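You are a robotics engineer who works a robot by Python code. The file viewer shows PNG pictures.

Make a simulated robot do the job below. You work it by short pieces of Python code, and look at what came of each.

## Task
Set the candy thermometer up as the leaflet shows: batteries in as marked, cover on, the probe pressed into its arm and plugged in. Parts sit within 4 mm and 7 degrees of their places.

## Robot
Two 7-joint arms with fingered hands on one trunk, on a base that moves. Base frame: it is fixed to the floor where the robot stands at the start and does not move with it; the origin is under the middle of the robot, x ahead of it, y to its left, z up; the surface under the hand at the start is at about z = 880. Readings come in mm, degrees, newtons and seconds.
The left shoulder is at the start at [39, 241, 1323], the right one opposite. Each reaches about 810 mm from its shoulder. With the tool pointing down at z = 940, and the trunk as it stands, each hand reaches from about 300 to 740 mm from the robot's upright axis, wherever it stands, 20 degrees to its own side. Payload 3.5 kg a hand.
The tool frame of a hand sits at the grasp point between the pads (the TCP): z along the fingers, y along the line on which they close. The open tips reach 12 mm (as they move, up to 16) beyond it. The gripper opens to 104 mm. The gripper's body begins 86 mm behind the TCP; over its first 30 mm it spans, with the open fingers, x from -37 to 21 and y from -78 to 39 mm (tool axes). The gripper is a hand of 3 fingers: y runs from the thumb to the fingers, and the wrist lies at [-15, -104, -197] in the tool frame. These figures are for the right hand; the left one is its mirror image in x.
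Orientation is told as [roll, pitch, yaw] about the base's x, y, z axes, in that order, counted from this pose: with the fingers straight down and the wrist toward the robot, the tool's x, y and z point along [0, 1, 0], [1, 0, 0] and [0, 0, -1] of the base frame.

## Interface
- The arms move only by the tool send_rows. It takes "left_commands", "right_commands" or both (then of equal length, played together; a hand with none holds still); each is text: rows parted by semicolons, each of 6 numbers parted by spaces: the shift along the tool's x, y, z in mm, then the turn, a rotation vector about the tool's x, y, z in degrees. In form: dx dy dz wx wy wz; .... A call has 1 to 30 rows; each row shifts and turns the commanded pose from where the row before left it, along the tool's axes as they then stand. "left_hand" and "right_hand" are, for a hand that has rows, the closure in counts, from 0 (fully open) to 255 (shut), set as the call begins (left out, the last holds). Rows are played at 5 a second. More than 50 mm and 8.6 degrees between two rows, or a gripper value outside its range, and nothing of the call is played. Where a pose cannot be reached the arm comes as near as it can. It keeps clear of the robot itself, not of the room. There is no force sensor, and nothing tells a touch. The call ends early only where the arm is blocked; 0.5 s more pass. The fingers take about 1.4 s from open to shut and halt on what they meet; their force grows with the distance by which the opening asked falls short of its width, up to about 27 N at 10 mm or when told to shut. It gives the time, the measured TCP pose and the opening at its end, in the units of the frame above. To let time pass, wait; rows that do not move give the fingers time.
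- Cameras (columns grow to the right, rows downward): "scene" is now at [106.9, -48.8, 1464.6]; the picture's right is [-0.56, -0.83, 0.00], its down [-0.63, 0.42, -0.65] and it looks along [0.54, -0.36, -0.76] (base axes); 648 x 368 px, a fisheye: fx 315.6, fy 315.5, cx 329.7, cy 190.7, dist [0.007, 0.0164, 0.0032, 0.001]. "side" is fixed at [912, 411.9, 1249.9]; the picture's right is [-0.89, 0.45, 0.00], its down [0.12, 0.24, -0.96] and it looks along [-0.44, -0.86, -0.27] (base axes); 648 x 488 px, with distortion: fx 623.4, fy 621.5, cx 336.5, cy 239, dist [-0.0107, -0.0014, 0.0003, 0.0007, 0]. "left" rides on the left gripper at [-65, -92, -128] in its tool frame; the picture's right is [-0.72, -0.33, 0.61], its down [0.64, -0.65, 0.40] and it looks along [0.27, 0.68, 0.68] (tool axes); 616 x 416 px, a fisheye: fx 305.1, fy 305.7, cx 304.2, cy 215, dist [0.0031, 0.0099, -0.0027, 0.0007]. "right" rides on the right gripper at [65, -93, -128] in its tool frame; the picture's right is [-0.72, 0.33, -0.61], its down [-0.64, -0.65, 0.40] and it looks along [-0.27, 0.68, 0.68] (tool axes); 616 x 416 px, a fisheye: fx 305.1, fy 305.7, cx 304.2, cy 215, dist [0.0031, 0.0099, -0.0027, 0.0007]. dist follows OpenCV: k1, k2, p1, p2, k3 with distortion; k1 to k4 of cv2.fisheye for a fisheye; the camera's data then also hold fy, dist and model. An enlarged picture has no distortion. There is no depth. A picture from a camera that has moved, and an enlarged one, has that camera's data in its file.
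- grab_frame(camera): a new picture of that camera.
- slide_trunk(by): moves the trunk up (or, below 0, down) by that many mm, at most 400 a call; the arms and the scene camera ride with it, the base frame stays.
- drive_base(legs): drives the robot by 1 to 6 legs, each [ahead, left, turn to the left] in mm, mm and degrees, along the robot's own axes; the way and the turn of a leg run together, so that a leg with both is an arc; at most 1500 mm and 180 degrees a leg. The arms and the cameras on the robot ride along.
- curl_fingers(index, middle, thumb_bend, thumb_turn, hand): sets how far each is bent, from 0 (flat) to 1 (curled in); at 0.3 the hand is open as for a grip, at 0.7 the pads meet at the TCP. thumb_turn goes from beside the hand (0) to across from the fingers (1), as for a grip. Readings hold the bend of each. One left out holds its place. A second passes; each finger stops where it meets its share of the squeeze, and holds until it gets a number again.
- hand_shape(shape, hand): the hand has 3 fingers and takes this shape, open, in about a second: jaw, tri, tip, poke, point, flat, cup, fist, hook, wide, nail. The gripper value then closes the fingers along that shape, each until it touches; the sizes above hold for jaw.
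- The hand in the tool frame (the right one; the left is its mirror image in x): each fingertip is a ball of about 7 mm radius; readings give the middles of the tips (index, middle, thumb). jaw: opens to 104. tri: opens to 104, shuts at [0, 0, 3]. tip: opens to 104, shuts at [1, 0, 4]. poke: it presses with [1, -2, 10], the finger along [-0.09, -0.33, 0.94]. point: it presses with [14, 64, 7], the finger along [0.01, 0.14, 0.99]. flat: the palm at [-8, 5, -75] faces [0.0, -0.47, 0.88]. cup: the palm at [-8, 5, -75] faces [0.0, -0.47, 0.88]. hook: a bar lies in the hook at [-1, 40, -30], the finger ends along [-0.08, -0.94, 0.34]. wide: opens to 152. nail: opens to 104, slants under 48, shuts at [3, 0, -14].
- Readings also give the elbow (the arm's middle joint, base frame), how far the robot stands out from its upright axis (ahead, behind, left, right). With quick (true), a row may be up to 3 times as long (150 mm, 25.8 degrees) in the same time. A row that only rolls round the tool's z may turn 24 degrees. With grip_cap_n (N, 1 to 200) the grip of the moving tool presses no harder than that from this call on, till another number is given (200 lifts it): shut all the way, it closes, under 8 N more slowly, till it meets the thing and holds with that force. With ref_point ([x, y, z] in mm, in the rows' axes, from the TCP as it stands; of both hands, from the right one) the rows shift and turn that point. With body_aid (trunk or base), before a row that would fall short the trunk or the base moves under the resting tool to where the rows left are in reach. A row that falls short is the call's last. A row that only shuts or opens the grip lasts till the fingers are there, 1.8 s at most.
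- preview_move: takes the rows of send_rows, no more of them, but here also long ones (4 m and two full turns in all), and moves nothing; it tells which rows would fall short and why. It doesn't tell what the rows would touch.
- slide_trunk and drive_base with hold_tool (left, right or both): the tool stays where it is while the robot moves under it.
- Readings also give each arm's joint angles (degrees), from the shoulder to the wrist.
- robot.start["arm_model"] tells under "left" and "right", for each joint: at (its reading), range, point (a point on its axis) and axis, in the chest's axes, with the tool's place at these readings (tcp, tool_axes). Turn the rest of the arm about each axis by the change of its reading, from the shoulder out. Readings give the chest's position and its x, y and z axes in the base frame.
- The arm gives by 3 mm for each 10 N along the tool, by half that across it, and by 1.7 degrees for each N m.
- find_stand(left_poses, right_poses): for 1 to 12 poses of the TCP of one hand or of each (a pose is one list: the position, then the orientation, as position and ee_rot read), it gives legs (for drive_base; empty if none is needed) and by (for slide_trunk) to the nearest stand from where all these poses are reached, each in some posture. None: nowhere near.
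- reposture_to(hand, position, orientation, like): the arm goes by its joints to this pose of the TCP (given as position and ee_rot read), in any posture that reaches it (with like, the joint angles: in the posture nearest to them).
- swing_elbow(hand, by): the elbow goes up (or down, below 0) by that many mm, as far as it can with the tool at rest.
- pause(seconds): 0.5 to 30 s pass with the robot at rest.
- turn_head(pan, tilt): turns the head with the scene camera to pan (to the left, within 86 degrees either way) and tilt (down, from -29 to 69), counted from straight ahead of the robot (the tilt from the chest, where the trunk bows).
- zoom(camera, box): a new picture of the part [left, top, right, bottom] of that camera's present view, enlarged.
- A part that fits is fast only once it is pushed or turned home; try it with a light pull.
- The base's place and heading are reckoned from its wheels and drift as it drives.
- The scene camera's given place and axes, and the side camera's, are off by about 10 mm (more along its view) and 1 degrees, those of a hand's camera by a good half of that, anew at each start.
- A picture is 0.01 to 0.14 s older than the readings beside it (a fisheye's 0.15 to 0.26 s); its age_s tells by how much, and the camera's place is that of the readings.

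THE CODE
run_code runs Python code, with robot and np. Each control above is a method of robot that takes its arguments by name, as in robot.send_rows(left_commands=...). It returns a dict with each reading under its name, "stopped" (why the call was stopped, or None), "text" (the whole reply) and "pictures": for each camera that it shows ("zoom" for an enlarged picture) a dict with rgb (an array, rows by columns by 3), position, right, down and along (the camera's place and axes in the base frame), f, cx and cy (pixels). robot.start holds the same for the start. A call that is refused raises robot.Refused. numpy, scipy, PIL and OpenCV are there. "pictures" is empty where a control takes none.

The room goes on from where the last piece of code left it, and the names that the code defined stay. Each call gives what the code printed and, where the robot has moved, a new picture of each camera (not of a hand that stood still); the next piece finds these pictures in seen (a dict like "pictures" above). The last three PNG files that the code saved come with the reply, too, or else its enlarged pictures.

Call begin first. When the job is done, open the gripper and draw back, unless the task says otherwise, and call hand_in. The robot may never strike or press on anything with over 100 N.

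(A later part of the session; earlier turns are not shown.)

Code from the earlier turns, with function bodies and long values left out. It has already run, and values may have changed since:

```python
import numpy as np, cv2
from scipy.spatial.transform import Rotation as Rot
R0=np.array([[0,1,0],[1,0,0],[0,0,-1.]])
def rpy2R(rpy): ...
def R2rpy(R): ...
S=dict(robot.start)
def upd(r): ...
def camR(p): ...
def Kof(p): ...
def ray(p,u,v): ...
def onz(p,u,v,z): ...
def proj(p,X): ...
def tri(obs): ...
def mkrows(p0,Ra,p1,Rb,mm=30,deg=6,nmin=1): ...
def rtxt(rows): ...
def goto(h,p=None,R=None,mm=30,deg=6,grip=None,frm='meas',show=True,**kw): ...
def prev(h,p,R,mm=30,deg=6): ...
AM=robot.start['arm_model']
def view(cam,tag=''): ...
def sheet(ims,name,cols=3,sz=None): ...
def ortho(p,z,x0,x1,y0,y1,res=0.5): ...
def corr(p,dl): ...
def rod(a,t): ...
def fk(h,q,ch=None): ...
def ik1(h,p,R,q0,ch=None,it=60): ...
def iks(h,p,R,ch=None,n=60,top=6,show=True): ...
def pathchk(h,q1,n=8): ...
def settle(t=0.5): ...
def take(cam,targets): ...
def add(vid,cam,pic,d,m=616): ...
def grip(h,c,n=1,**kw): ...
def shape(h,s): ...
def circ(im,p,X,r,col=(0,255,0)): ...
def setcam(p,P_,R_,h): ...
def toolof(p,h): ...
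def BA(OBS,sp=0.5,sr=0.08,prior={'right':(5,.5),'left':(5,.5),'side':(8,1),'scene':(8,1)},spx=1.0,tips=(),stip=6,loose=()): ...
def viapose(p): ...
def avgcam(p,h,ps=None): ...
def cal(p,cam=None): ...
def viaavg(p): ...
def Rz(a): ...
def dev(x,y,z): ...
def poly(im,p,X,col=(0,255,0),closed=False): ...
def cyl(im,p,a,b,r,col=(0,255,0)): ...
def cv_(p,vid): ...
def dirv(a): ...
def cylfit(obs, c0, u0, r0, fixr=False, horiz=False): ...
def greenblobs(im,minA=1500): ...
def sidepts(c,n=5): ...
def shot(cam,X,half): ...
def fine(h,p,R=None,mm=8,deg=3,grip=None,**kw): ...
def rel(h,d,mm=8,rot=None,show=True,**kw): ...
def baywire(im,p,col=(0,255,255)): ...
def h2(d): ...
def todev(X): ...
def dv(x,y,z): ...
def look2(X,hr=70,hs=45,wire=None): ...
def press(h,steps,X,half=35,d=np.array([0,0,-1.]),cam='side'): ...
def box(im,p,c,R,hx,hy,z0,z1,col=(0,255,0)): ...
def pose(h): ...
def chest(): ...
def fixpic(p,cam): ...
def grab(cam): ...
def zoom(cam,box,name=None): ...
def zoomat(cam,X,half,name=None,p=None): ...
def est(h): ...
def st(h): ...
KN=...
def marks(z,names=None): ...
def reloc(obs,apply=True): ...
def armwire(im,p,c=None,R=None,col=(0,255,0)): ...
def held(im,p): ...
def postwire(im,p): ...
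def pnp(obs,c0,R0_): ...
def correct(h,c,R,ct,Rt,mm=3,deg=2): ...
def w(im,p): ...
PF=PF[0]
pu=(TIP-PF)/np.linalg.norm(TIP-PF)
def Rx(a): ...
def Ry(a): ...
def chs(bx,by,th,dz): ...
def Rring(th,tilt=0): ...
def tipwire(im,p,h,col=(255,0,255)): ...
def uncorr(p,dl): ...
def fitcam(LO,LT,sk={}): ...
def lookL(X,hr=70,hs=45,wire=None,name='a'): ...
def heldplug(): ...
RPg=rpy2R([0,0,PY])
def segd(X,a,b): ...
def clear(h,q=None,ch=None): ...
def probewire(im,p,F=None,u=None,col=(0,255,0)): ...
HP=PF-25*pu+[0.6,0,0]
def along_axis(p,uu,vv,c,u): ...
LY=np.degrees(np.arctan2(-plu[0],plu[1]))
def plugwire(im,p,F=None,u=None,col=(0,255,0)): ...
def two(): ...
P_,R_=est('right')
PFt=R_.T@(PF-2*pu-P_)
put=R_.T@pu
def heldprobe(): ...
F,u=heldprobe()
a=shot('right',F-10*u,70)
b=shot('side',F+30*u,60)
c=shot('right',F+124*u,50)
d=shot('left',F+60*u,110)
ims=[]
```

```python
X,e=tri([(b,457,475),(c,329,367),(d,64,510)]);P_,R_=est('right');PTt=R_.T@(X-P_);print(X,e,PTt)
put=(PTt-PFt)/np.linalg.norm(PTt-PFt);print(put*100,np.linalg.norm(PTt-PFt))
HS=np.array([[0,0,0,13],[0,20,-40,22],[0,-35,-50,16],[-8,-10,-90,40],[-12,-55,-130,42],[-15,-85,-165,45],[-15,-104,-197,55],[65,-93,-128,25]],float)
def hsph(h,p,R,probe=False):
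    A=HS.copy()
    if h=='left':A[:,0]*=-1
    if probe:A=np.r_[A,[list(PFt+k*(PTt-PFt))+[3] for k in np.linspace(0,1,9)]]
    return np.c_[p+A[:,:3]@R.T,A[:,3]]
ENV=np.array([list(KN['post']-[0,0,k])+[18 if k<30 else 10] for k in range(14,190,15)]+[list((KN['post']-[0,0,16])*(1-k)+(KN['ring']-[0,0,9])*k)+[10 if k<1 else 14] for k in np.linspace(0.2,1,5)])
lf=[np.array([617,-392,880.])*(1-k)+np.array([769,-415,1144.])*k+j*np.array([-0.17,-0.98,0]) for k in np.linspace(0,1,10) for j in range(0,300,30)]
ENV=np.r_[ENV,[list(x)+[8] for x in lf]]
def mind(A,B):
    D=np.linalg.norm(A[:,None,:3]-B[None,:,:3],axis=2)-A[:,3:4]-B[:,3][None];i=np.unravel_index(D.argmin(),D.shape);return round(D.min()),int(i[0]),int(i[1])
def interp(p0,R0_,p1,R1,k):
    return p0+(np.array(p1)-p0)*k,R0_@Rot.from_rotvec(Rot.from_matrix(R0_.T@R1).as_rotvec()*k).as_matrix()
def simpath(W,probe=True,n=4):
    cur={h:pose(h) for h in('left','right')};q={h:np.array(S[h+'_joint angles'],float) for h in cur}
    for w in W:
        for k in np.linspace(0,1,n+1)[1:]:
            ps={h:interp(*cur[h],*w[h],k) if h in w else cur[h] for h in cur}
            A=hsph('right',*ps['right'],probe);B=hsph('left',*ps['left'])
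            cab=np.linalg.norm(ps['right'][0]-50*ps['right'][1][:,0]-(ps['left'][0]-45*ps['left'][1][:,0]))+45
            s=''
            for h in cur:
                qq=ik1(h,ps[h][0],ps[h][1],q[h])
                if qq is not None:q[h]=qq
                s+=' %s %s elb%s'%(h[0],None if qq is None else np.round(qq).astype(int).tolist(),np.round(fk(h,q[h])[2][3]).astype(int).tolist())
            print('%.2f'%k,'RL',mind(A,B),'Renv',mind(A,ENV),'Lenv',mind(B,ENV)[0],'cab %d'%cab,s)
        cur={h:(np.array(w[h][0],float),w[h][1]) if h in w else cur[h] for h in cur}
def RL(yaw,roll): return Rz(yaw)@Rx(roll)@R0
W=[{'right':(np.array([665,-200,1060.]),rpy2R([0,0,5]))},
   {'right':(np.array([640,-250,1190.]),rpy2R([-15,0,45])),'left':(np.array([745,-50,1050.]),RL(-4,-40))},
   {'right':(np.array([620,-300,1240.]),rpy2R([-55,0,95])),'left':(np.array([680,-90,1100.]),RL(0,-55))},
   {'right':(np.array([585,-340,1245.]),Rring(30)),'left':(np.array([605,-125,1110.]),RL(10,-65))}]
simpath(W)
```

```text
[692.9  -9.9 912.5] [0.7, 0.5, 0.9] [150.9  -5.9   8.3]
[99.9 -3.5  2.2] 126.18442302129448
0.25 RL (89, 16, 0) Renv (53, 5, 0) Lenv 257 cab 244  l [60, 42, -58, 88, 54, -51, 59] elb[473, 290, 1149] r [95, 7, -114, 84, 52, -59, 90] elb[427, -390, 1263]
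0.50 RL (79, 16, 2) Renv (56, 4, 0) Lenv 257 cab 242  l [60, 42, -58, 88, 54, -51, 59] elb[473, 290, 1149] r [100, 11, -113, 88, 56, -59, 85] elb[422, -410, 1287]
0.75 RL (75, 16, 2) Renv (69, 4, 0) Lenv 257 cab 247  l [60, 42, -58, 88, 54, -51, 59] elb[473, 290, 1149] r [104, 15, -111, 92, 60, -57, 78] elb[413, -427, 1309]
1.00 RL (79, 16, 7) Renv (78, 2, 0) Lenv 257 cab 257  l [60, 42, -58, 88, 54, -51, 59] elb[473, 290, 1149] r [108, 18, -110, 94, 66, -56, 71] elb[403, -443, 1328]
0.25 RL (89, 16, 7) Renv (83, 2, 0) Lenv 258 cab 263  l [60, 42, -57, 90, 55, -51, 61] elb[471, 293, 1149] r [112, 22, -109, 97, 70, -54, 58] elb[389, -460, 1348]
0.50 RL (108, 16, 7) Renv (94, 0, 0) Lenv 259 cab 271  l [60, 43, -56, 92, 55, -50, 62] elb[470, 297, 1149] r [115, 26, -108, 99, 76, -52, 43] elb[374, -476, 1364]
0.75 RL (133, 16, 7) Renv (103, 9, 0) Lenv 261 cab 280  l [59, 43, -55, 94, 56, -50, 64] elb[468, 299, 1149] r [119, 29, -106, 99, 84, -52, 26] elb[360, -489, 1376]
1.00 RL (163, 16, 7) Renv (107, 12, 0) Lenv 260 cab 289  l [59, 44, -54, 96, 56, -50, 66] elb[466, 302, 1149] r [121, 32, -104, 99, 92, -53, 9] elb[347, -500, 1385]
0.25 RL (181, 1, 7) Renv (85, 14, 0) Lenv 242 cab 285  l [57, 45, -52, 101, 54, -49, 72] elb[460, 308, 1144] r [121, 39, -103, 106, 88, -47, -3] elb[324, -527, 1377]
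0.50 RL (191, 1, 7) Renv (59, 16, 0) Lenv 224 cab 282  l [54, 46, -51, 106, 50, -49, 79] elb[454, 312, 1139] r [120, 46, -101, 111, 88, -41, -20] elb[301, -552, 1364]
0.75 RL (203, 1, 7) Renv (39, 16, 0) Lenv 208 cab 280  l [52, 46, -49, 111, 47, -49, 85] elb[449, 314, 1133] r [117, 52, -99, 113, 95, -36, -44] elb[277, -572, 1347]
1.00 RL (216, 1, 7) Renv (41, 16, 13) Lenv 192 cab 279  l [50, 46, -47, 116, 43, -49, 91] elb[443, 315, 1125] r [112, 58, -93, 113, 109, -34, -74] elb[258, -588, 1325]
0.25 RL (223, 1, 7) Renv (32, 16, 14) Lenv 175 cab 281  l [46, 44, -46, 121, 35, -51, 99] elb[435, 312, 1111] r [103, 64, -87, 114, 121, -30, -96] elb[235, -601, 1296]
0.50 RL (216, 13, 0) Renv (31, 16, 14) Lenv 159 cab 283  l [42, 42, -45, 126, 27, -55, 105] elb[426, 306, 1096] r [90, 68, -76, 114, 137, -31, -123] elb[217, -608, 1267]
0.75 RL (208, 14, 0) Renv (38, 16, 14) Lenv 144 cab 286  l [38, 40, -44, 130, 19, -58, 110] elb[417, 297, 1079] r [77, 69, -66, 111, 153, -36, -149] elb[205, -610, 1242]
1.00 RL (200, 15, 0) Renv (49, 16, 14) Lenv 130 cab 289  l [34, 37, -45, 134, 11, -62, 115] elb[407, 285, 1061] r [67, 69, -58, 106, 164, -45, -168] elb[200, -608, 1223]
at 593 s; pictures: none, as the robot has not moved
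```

```python
print(AM['right']['range'])
for th in(15,30,45):
    for z in(1232,1090):
        iks('right',[KN['ring'][0],KN['ring'][1],z],Rring(th),top=3)
def prevW(h,W,extra=[]):
    cur=pose(h);rows=[]
    for w in [w[h] for w in W if h in w]+extra:
        rows+=mkrows(cur[0],cur[1],w[0],w[1],1e9,1e9,3);cur=(np.array(w[0],float),w[1])
    r=robot.preview_move(**{h+'_commands':rtxt(rows)});print(r['text']);return r
r=prevW('right',W,[(np.array([535,-366,1232.]),Rring(30)),(np.array([535,-366,1085.]),Rring(30))]);print({k:v for k,v in r.items() if k not in('pictures','text')})
```

```text
[[-66.0, 170.0], [-23.0, 147.0], [-147.0, 147.0], [2.0, 144.0], [-164.0, 164.0], [-115.0, 115.0], [-172.0, 172.0]]
right [ 540.7 -364.3 1232. ] [-90.   0. 105.] 29
   m18 [ 21  79 -16 126 -22  26  15] elb [ 117 -615 1219] wr [ 377 -516 1247]
   m18 [  15   68   -3  126  135  -33 -144] elb [ 123 -600 1165] wr [ 377 -516 1247]
   m18 [ -15  120   -2  126 -120  -43  123] elb [ 155 -590 1401] wr [ 377 -516 1247]
right [ 540.7 -364.3 1090. ] [-90.   0. 105.] 30
   m28 [  7  13  21 116 -83  80  33] elb [ 156 -399  981] wr [ 377 -516 1105]
   m28 [ 13  71 -30 116 -11  30 -18] elb [ 116 -599 1163] wr [ 377 -516 1105]
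   m28 [  0  49  -2 116 -52  44  16] elb [ 101 -540 1070] wr [ 377 -516 1105]
right [ 540.7 -364.3 1232. ] [-90.   0. 120.] 26
   m32 [ 50  77 -43 112 -13  49   7] elb [ 150 -616 1224] wr [ 422 -553 1247]
   m32 [ 27  40   7 112 -59  74  46] elb [ 206 -532 1070] wr [ 422 -553 1247]
   m32 [ 102   80 -103  112    4   48   -8] elb [ 152 -619 1276] wr [ 422 -553 1247]
right [ 540.7 -364.3 1090. ] [-90.   0. 120.] 30
   m42 [ 17  58 -20 102 -32  57   2] elb [ 143 -575 1114] wr [ 422 -553 1105]
   m42 [ 71  74 -94 102   8  52 -31] elb [ 176 -613 1225] wr [ 422 -553 1105]
   m21 [ 16  17  18 102 -74  94  28] elb [ 195 -430  997] wr [ 422 -553 1105]
right [ 540.7 -364.3 1232. ] [-90.   0. 135.] 27
   m45 [ 66  69 -57  96 -12  70   7] elb [ 198 -608 1221] wr [ 475 -578 1247]
   m43 [ 102   71 -104   96    4   69   -8] elb [ 199 -612 1281] wr [ 475 -578 1247]
   m40 [ 45  58 -25  96 -29  75  22] elb [ 210 -587 1158] wr [ 475 -578 1247]
right [ 540.7 -364.3 1090. ] [-90.   0. 135.] 27
   m43 [ 61  65 -76  87  -7  72 -18] elb [ 210 -599 1193] wr [ 475 -578 1105]
   m40 [ 42  60 -48  87 -21  75  -7] elb [ 199 -586 1149] wr [ 475 -578 1105]
   m32 [  89   64 -115   87   10   72  -32] elb [ 234 -602 1245] wr [ 475 -578 1105]
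every row is in reach
right fingertips at the last pose, as now bent (base frame): [[535.0, -354.0, 1077.0], [533.0, -354.0, 1095.0], [547.0, -377.0, 1086.0]]
{'stopped': None, 'every row is in reach': '', 'right fingertips at the last pose, as now bent (base frame)': [[535.0, -354.0, 1077.0], [533.0, -354.0, 1095.0], [547.0, -377.0, 1086.0]]}
at 593 s; pictures: scene, side
```

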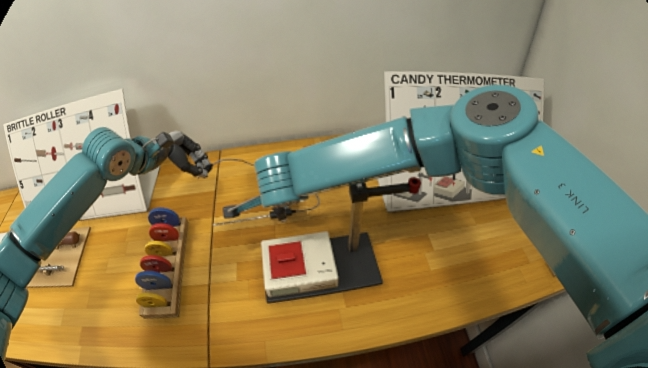

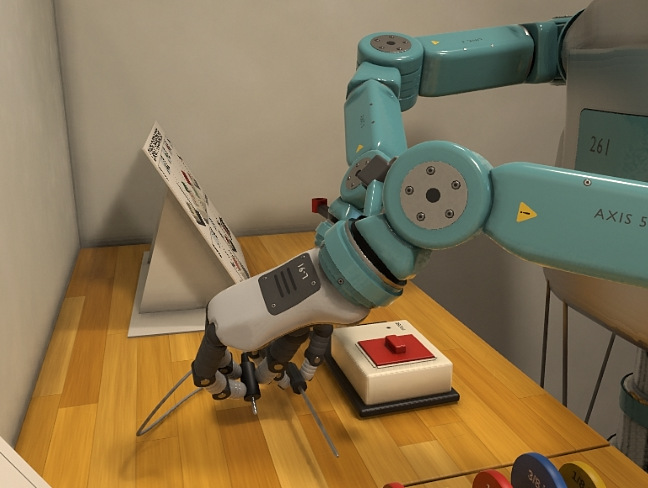

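```python
q0=np.array(S['right_joint angles'],float)
qa=ik1('right',np.array([660,-200,1070.]),rpy2R([0,0,5]),q0)
qb=ik1('right',np.array([650,-240,1190.]),rpy2R([-20,0,35]),qa)
qe=ik1('right',np.array([575,-345,1255.]),Rring(33),np.array([95,75,-95,108,0,50,-5.]))
print(np.round(qa),np.round(qb),np.round(qe))
def jpath(Q,n):
    out=[]
    for a_,b_ in zip(Q[:-1],Q[1:]):
        for k in np.linspace(0,1,n+1)[1:]: out.append(a_+(b_-a_)*k)
    return out
qm=np.array([108,50,-103,103,15,-15,25.])
for q in jpath([qb,qm,qe],6):
    p,R,pts,_=fk('right',q);A=hsph('right',p,R,True)
    print(np.round(q).astype(int),np.round(p),np.round(R2rpy(R)),'tip',np.round(p+R@PTt),'env',mind(A,ENV),'elb',np.round(pts[3]))
```

```text
[ 109.   19. -110.   95.   67.  -57.   71.] [ 124.   26. -107.  100.   81.  -56.   27.] [ 97.  72. -94. 105.   2.  49.  -2.]
[ 121   30 -107  100   70  -49   27] [ 683. -256. 1201.] [-25.  -8.  38.] tip [ 604. -149. 1130.] env (123, 14, 0) elb [ 352. -491. 1388.]
[ 119   34 -106  101   59  -43   26] [ 709. -274. 1214.] [-32. -15.  43.] tip [ 636. -172. 1130.] env (123, 16, 0) elb [ 345. -509. 1373.]
[ 116   38 -105  101   48  -36   26] [ 726. -292. 1226.] [-39. -20.  49.] tip [ 661. -197. 1129.] env (124, 16, 0) elb [ 335. -526. 1358.]
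[ 113   42 -104  102   37  -29   26] [ 735. -310. 1237.] [-48. -23.  57.] tip [ 678. -224. 1126.] env (123, 0, 107) elb [ 324. -541. 1343.]
[ 111   46 -104  102   26  -22   25] [ 738. -326. 1242.] [-57. -23.  64.] tip [ 689. -253. 1119.] env (115, 0, 107) elb [ 311. -556. 1328.]
[ 108   50 -103  103   15  -15   25] [ 733. -341. 1243.] [-65. -20.  72.] tip [ 694. -284. 1109.] env (105, 9, 107) elb [ 297. -568. 1315.]
[ 106   54 -101  103   13   -4   21] [ 718. -337. 1248.] [-70. -19.  81.] tip [ 680. -291. 1109.] env (113, 7, 16) elb [ 282. -579. 1306.]
[ 104   57 -100  104   11    6   16] [ 698. -335. 1252.] [-75. -16.  91.] tip [ 665. -300. 1109.] env (102, 16, 0) elb [ 266. -588. 1299.]
[103  61 -98 104   8  17  12] [ 673. -335. 1256.] [-79. -13.  99.] tip [ 649. -311. 1109.] env (91, 16, 0) elb [ 250. -596. 1291.]
[101  64 -97 104   6  28   7] [ 644. -336. 1258.] [-83.  -9. 108.] tip [ 630. -322. 1108.] env (80, 16, 0) elb [ 233. -603. 1285.]
[ 99  68 -95 104   4  38   3] [ 611. -340. 1257.] [-87.  -5. 116.] tip [ 609. -334. 1106.] env (66, 16, 14) elb [ 215. -609. 1280.]
[ 97  72 -94 105   2  49  -2] [ 575. -345. 1255.] [-90.   0. 123.] tip [ 585. -345. 1104.] env (50, 16, 15) elb [ 196. -613. 1275.]
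at 593 s; pictures: none, as the robot has not moved
```

```python
ql0=np.array(S['left_joint angles'],float)
for p,R in[([620,-125,1110],RL(10,-78)),([640,-115,1100],RL(15,-84)),([720,-80,1090],RL(-4,-70))]:
    iks('left',p,R,top=5,n=100)
qle=ik1('left',np.array([620,-125,1110.]),RL(15,-80),np.array([45,38,-80,120,130,45,0.]));print(np.round(qle))
for q in jpath([ql0,qle],12):
    p,R,pts,_=fk('left',q);A=hsph('left',p,R)
    print(np.round(q).astype(int),np.round(p),np.round(R2rpy(R)),'env',mind(A,ENV),'elb',np.round(pts[3]),'wr',np.round(pts[5]))
```

```text
left [ 620 -125 1110] [-78.   0.  10.] 40
   m15 [ 11  11 -18 129  20 -50  80] elb [300 191 978] wr [ 483   50 1136]
   m15 [ 23  34 -37 129   5 -43 116] elb [ 366  282 1032] wr [ 483   50 1136]
   m13 [  6 -10  -6 129  26 -59  54] elb [258  95 976] wr [ 483   50 1136]
   m13 [ 101   43 -129  129  -26  -58 -159] elb [ 503  289 1281] wr [ 483   50 1136]
   m6 [   9    7  -15  129 -158   51 -106] elb [290 172 975] wr [ 483   50 1136]
left [ 640 -115 1100] [-84.  -0.  15.] 55
   m20 [  5   0 -11 124  23 -42  68] elb [262 143 970] wr [ 488   49 1106]
   m20 [ 18  30 -35 124  -5 -36 123] elb [ 343  271 1015] wr [ 488   49 1106]
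   m19 [  94   42 -127  124  -33  -64 -153] elb [ 504  286 1254] wr [ 488   49 1106]
   m16 [ 70  49 -98 124 148  53   8] elb [ 468  319 1177] wr [ 488   49 1106]
   m11 [ 39  45 -62 124 -24 -42 161] elb [ 412  318 1091] wr [ 488   49 1106]
left [ 720  -80 1090] [-70.   0.  -4.] 73
   m45 [ 66  53 -75  99  62 -11  88] elb [ 457  335 1179] wr [ 629  117 1143]
   m45 [  63   52  -72   99 -116   12  -96] elb [ 454  334 1172] wr [ 629  117 1143]
   m44 [ 40  40 -36 100  69 -32  61] elb [ 424  300 1088] wr [ 629  117 1143]
   m44 [  38   39  -33  100 -112   34 -120] elb [ 421  294 1081] wr [ 629  117 1143]
   m37 [  30   18   -8  100 -120   56 -135] elb [ 394  210 1022] wr [ 629  117 1143]
[ 56.  48. -79. 130. 160.  54. -14.]
[ 60  42 -60  92  63 -42  53] [ 737.  -71. 1023.] [-38.  -3. -13.] env (240, 7, 0) elb [ 472.  292. 1148.] wr [ 659.   85. 1164.]
[ 60  43 -62  95  72 -34  47] [ 705. -108. 1047.] [-46.  -8. -20.] env (190, 0, 1) elb [ 470.  294. 1146.] wr [ 644.   76. 1159.]
[ 59  43 -63  99  80 -25  41] [ 675. -136. 1075.] [-54. -12. -24.] env (150, 0, 0) elb [ 468.  297. 1145.] wr [ 628.   68. 1155.]
[ 59  44 -65 102  89 -16  35] [ 649. -155. 1104.] [-62. -17. -25.] env (124, 0, 0) elb [ 466.  299. 1144.] wr [ 612.   61. 1150.]
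[ 59  44 -67 106  98  -7  29] [ 630. -166. 1132.] [-70. -21. -23.] env (116, 0, 0) elb [ 463.  301. 1143.] wr [ 596.   54. 1146.]
[ 58  45 -69 109 107   1  22] [ 619. -170. 1156.] [-77. -22. -18.] env (121, 0, 0) elb [ 461.  303. 1141.] wr [ 578.   49. 1142.]
[ 58  45 -70 112 116  10  16] [ 614. -170. 1173.] [-84. -22. -12.] env (131, 0, 0) elb [ 459.  306. 1140.] wr [ 560.   45. 1139.]
[ 57  46 -72 116 124  19  10] [ 615. -165. 1182.] [-89. -20.  -6.] env (140, 0, 0) elb [ 457.  308. 1139.] wr [ 542.   41. 1136.]
[ 57  46 -74 119 133  28   4] [ 619. -158. 1180.] [-91. -16.  -0.] env (144, 0, 0) elb [ 455.  310. 1138.] wr [ 524.   39. 1133.]
[ 57  47 -76 123 142  37  -2] [ 624. -149. 1166.] [-90. -11.   6.] env (144, 0, 0) elb [ 452.  312. 1137.] wr [ 505.   38. 1131.]
[ 56  47 -77 126 151  45  -8] [ 625. -138. 1143.] [-87.  -5.  11.] env (140, 0, 0) elb [ 450.  315. 1136.] wr [ 487.   37. 1130.]
[ 56  48 -79 130 160  54 -14] [ 620. -125. 1110.] [-80.   0.  15.] env (136, 0, 0) elb [ 448.  317. 1135.] wr [ 468.   38. 1129.]
at 593 s; pictures: none, as the robot has not moved
```

```python
def both(PR,PL,**kw):
    """PR,PL: lists of poses of equal length (or None); relative rows from the measured poses"""
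    a={}
    for h,L in(('right',PR),('left',PL)):
        if L is None:continue
        cur=pose(h);rows=[]
        for p,R in L:
            rows+=mkrows(cur[0],cur[1],p,R,1e9,1e9,1);cur=(np.array(p,float),R)
        rows=np.array(rows);assert np.linalg.norm(rows[:,:3],axis=1).max()<45 and np.linalg.norm(rows[:,3:],axis=1).max()<8.4,rows
        a[h+'_commands']=rtxt(rows)
    r=upd(robot.send_rows(**a,**kw));st('right');st('left');return r
def lin(a_,b_,n): return [interp(a_[0],a_[1],b_[0],b_[1],k) for k in np.linspace(0,1,n+1)[1:]]
def fkp(h,q): return fk(h,q)[:2]
def chk(PR,PL,step=3):
    for i in list(range(0,len(PR),step))+[len(PR)-1]:
        A=hsph('right',*PR[i],True);B=hsph('left',*PL[i])
        print(i,np.round(PR[i][0]),'RL',mind(A,B),'Renv',mind(A,ENV),'Lenv',mind(B,ENV)[0],'cab %d'%np.linalg.norm(PR[i][0]-30*PR[i][1][:,0]-(PL[i][0]-25*PL[i][1][:,0])))
pa,pb=fkp('right',qa),fkp('right',qb)
PR1=lin(pose('right'),pa,11)+lin(pa,pb,11)
lb=(np.array([755,-50,1060.]),RL(-4,-40));lc=(np.array([715,-85,1105.]),RL(-8,-50));ld=(np.array([595,-125,1115.]),RL(-12,-56))
PL1=[pose('left')]*11+lin(pose('left'),lb,11)
PR2=[fkp('right',q) for q in jpath([qb,qm,qe],14)];PL2=lin(lb,lc,14)+lin(lc,ld,14)
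chk(PR1,PL1);chk(PR2,PL2);iks('left',*ld,top=3)
both(PR1,PL1);print(S['left_gripper_width'],S['right_gripper_width'])
```

```text
0 [ 672. -163.  934.] RL (93, 7, 7) Renv (53, 5, 0) Lenv 257 cab 196
3 [ 668. -174.  975.] RL (86, 16, 2) Renv (54, 4, 0) Lenv 257 cab 192
6 [ 665. -185. 1016.] RL (75, 16, 2) Renv (64, 4, 0) Lenv 257 cab 198
9 [ 661. -196. 1056.] RL (81, 16, 7) Renv (77, 2, 0) Lenv 257 cab 212
12 [ 658. -207. 1092.] RL (80, 16, 7) Renv (86, 2, 0) Lenv 259 cab 222
15 [ 655. -218. 1125.] RL (97, 16, 7) Renv (98, 0, 0) Lenv 263 cab 229
18 [ 653. -229. 1157.] RL (118, 16, 7) Renv (112, 0, 0) Lenv 266 cab 237
21 [ 650. -240. 1190.] RL (141, 16, 7) Renv (118, 11, 0) Lenv 267 cab 246
21 [ 650. -240. 1190.] RL (141, 16, 7) Renv (118, 11, 0) Lenv 267 cab 246
0 [ 665. -247. 1195.] RL (138, 16, 7) Renv (121, 12, 0) Lenv 263 cab 245
3 [ 702. -269. 1210.] RL (147, 16, 7) Renv (124, 16, 0) Lenv 252 cab 252
6 [ 726. -292. 1226.] RL (140, 16, 0) Renv (124, 16, 0) Lenv 241 cab 269
9 [ 737. -315. 1239.] RL (151, 16, 0) Renv (121, 0, 107) Lenv 231 cab 284
12 [ 736. -335. 1243.] RL (174, 16, 0) Renv (111, 0, 107) Lenv 221 cab 292
15 [ 720. -338. 1247.] RL (184, 16, 0) Renv (112, 10, 107) Lenv 203 cab 285
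18 [ 695. -335. 1253.] RL (187, 16, 0) Renv (101, 16, 0) Lenv 182 cab 276
21 [ 661. -335. 1257.] RL (192, 16, 0) Renv (86, 16, 0) Lenv 162 cab 268
24 [ 621. -339. 1258.] RL (198, 16, 0) Renv (71, 16, 14) Lenv 144 cab 260
27 [ 575. -345. 1255.] RL (204, 15, 0) Renv (50, 16, 15) Lenv 129 cab 255
27 [ 575. -345. 1255.] RL (204, 15, 0) Renv (50, 16, 15) Lenv 129 cab 255
left [ 595. -125. 1115.] [-56.   0. -12.] 39
   m18 [ 24  -3  -4 126  37 -91  44] elb [355 109 998] wr [ 529   65 1213]
   m18 [  25    2   -7  126 -141   88 -131] elb [362 134 999] wr [ 529   65 1213]
   m18 [ 63  52 -65 126  45 -42  99] elb [ 456  332 1172] wr [ 529   65 1213]
right [ 650.2 -241.4 1190.3] [-19.6  -0.1  34.9] w 13.2 elb [ 363. -474. 1396.] q [ 122.   26. -105.   99.   80.  -58.   26.]
left [ 754.2  -49.4 1061.9] [-39.7   0.2  -4.2] w 9.3 elb [ 470.  297. 1162.] q [ 61.  43. -54.  94.  58. -51.  64.]
9.3 13.2
at 598 s; pictures: scene, right, left, side
```

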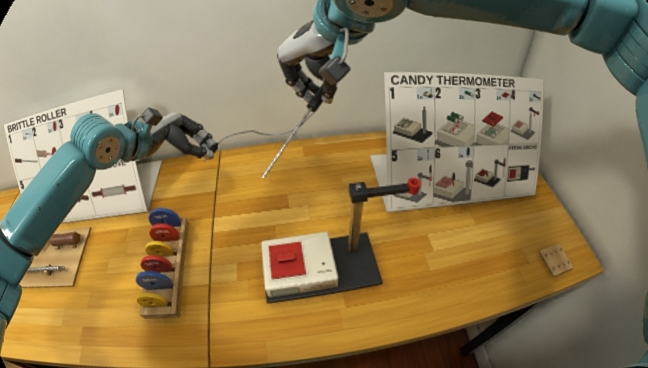

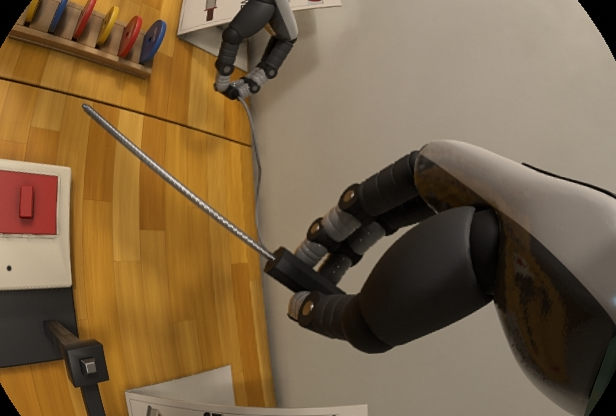

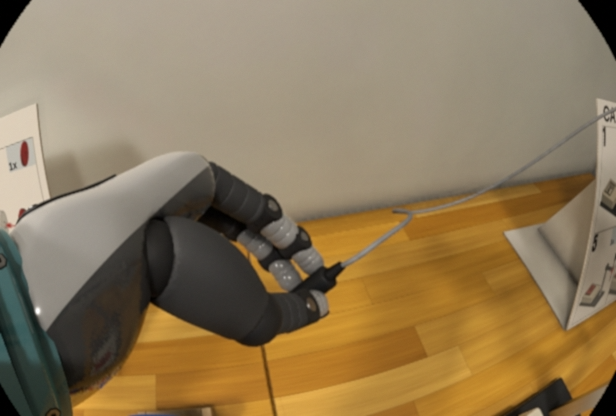

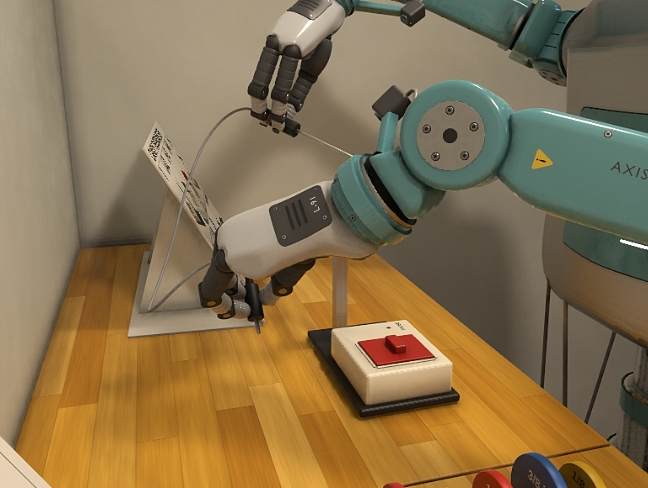

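```python
both(PR2[:14],PL2[:14]);print(S['left_gripper_width'],S['right_gripper_width'])
m1=grab('side');m2=grab('scene')
both(PR2[14:],PL2[14:]);settle();print(S['left_gripper_width'],S['right_gripper_width'])
sheet([m1,m2],'a',2)
```

```text
right [ 733.4 -341.5 1243.5] [-65.7 -19.5  72.3] w 13.1 elb [ 300. -566. 1311.] q [104.  50. -99. 103.  20. -15.  17.]
left [ 715.2  -85.7 1105.3] [-50.2   0.   -8.2] w 9.3 elb [ 462.  302. 1152.] q [ 58.  44. -50. 101.  62. -47.  68.]
9.3 13.1
right [ 574.6 -344.  1255.4] [-90.   -0.3 123. ] w 13.1 elb [ 200. -616. 1280.] q [100.  72. -97. 105.   3.  49.  -3.]
left [ 595.1 -125.5 1116. ] [-55.9   0.3 -11.7] w 9.3 elb [ 436.  318. 1125.] q [ 49.  45. -49. 126.  47. -51.  89.]
9.3 13.1
at 605 s; pictures: scene, right, left, side, a.png
```

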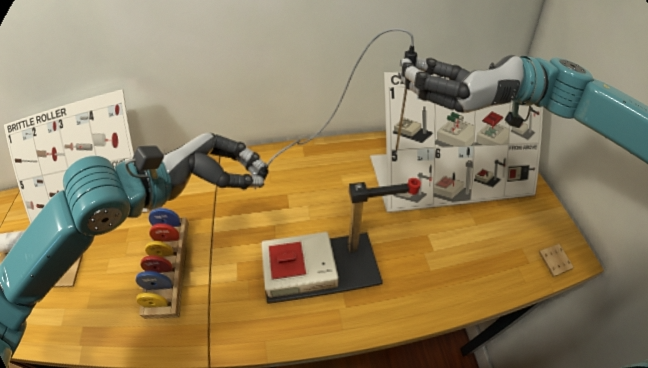

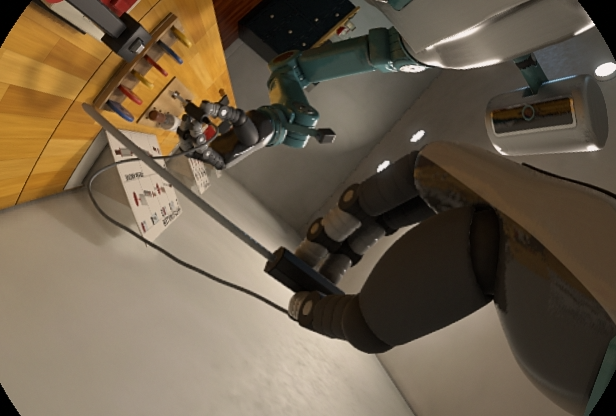

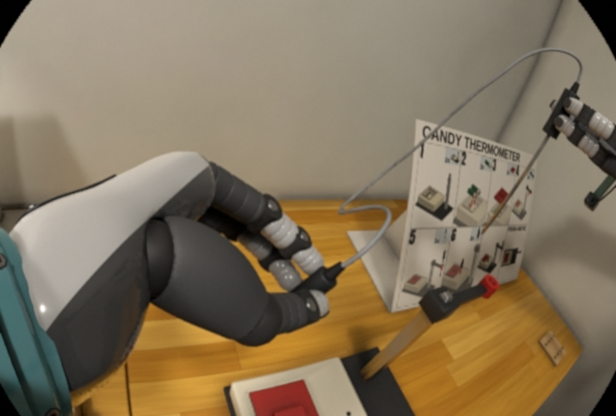

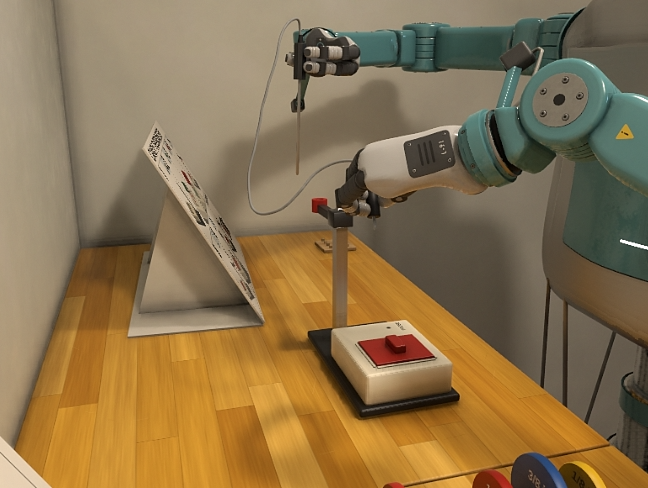

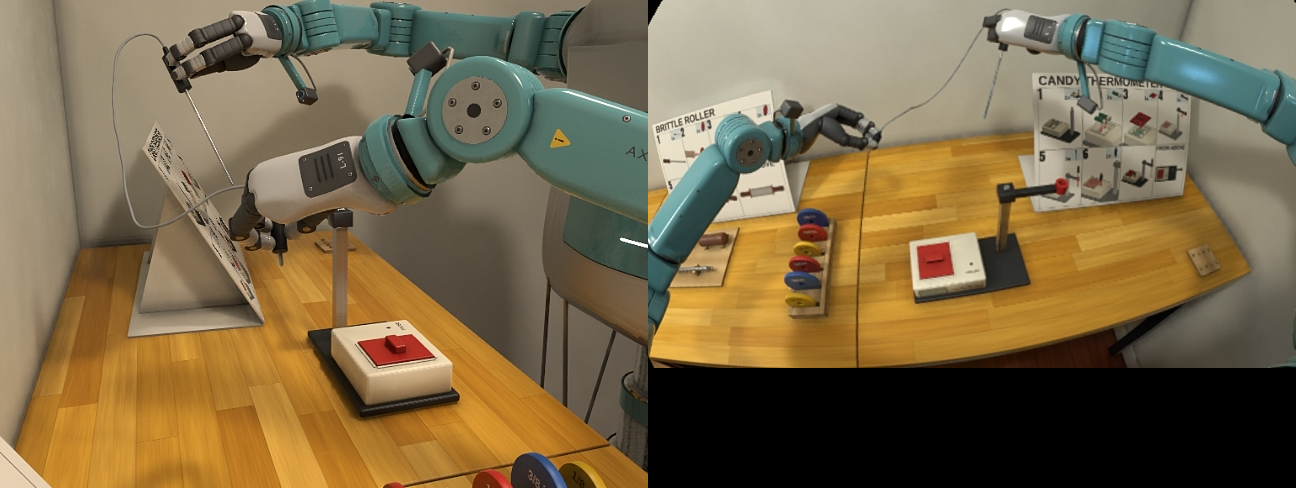

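```python
RG=KN['ring'].copy();ax=dv(0,np.sin(np.radians(1.5)),-np.cos(np.radians(1.5)));print(ax*100)
def align(R,ut,target):
    u=R@ut;v=np.cross(u,target);return Rot.from_rotvec(v/np.linalg.norm(v)*np.arctan2(np.linalg.norm(v),u@target)).as_matrix()@R
RR=align(Rring(33),put,ax)
fine('right',RG-12*ax-RR@PTt,RR,mm=10);st('right')
def ringwire(im,p,col=(0,255,255)): cyl(im,p,RG,RG+18*ax,11,col);cyl(im,p,RG,RG+0.01*ax,6,col)
def probewire(im,p,F=None,u=None,col=(0,255,0)):
    cyl(im,p,F,F-45*u,7.7,col);cyl(im,p,F,F+126.2*u,2,col)
def four(X,wire=True,name='a'):
    F,u=heldprobe();zs=[shot('right',X,50),shot('side',X,36),shot('left',X,40)]
    p=grab('scene');uu,vv=proj(p,X)[0];uu-=9;vv+=5;z=zoom('scene',[uu-40,vv-35,uu+40,vv+35]);zs.append(z)
    ims=[]
    for k,z in enumerate(zs):
        if z is None:continue
        im=z['rgb'].copy()
        if wire and k<3:probewire(im,z,F,u);ringwire(im,z)
        ims.append(im)
    sheet(ims,name,2);return zs
zs=four(RG-6*ax,False,'a');zs=four(RG-6*ax,True,'b')
```

```text
[   0.4    2.6 -100. ]
fine right [ 536.2 -371.5 1228.5] [-89.7  -2.9 122.7] err [ 0.5 -0.8  0.3] w 13.1
right [ 537.2 -371.5 1228.4] [-89.7  -2.9 122.7] w 13.1 elb [ 156. -622. 1270.] q [ 96.  80. -98. 108.   5.  53.  -7.]
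at 607 s; pictures: scene, right, side, a.png, b.png
```

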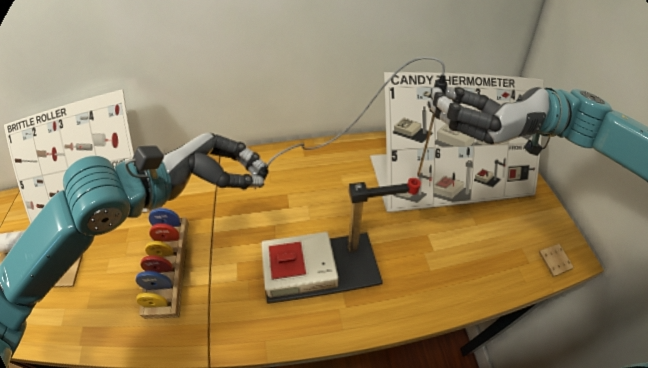

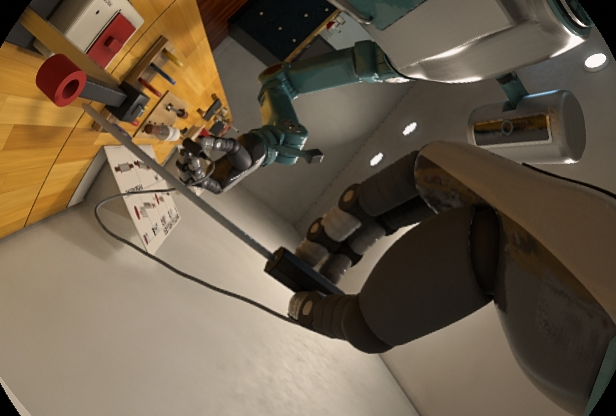

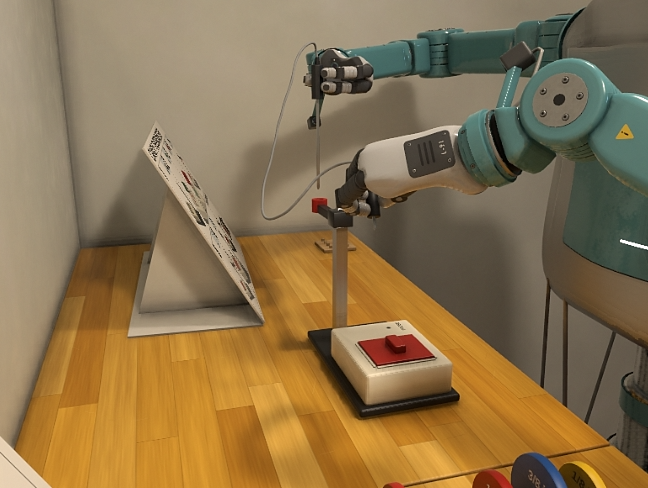

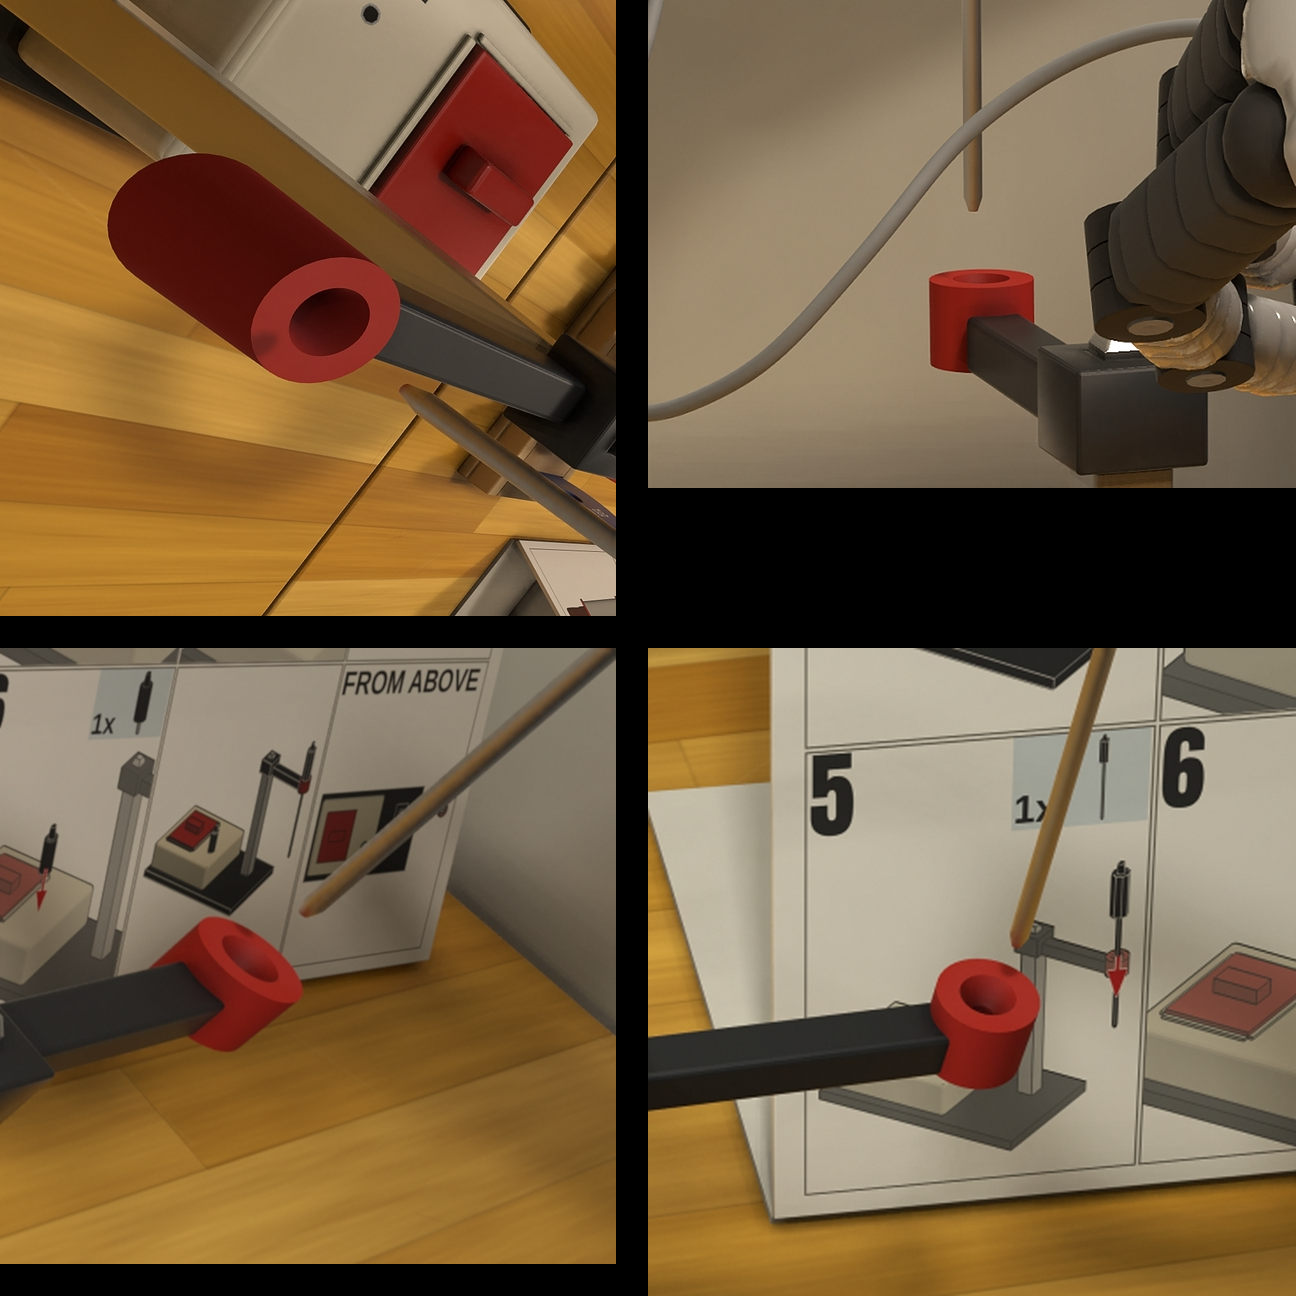

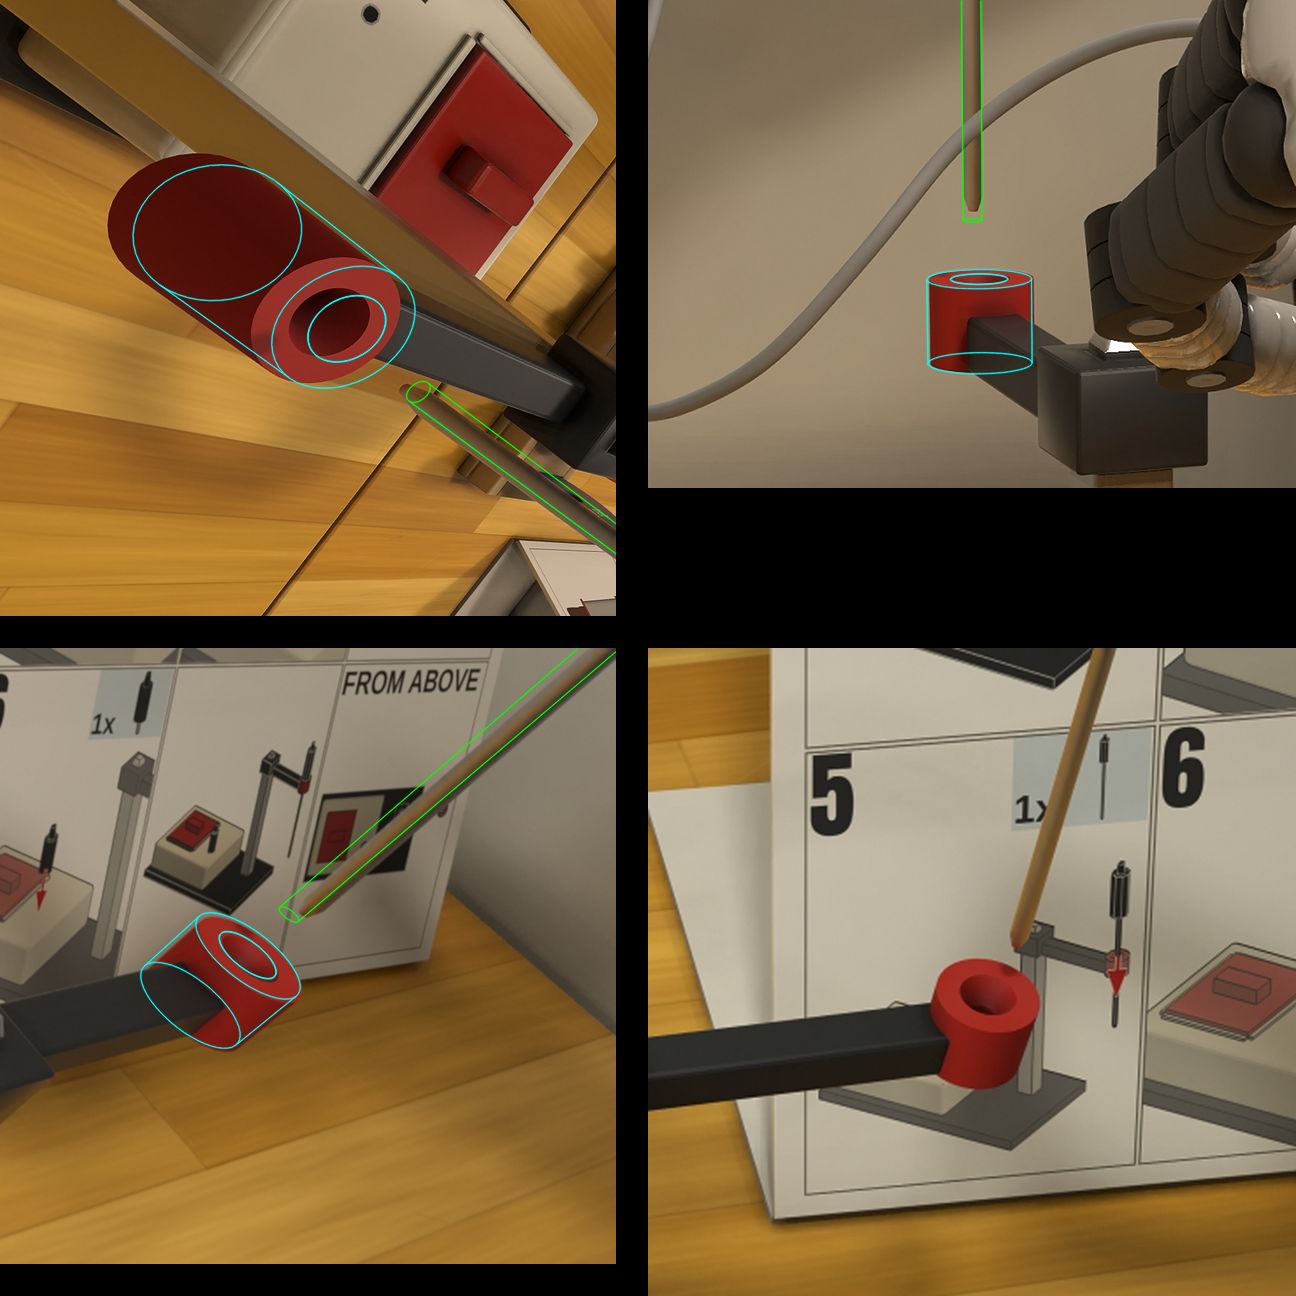

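```python
def reltri(obs,X0,w=None):
    A=np.zeros((3,3));b_=np.zeros(3);L=[]
    for k,(p,r_,t_) in enumerate(obs):
        o,d0=ray(p,*r_);_,d1=ray(p,*t_);dist=np.linalg.norm(X0-o);o2=X0-d0*dist
        M=np.eye(3)-np.outer(d1,d1);ww=1 if w is None else w[k];A+=ww*M;b_+=ww*M@o2;L.append((o2,M))
    X=np.linalg.solve(A,b_);return X-X0,[round(float(np.linalg.norm(M@(X-o))),2) for o,M in L]
D,e=reltri([(zs[0],(329,322),(402,389)),(zs[1],(333,278),(325,211)),(zs[2],(250,311),(301,266)),(zs[3],(340,346),(366,300))],RG);print(D,e)
off=D-(D@ax)*ax;print('off',off,'height',-(D@ax))
P_,R_=est('right');print('tip by model',P_+R_@PTt-RG)
rel('right',-off+ax*(-(D@ax)-3),mm=4)
zs=four(RG-3*ax,False,'a')
```

```text
[ 0.2 -3.2 13.5] [0.2, 0.3, 0.24, 0.7]
off [ 0.2 -2.8 -0.1] height 13.554162111193751
tip by model [ 0.7 -1.7 12.3]
rel right [ 535.6 -368.  1217.5] [-89.6  -2.9 122.8] w 13.1
at 609 s; pictures: scene, right, side, a.png
```

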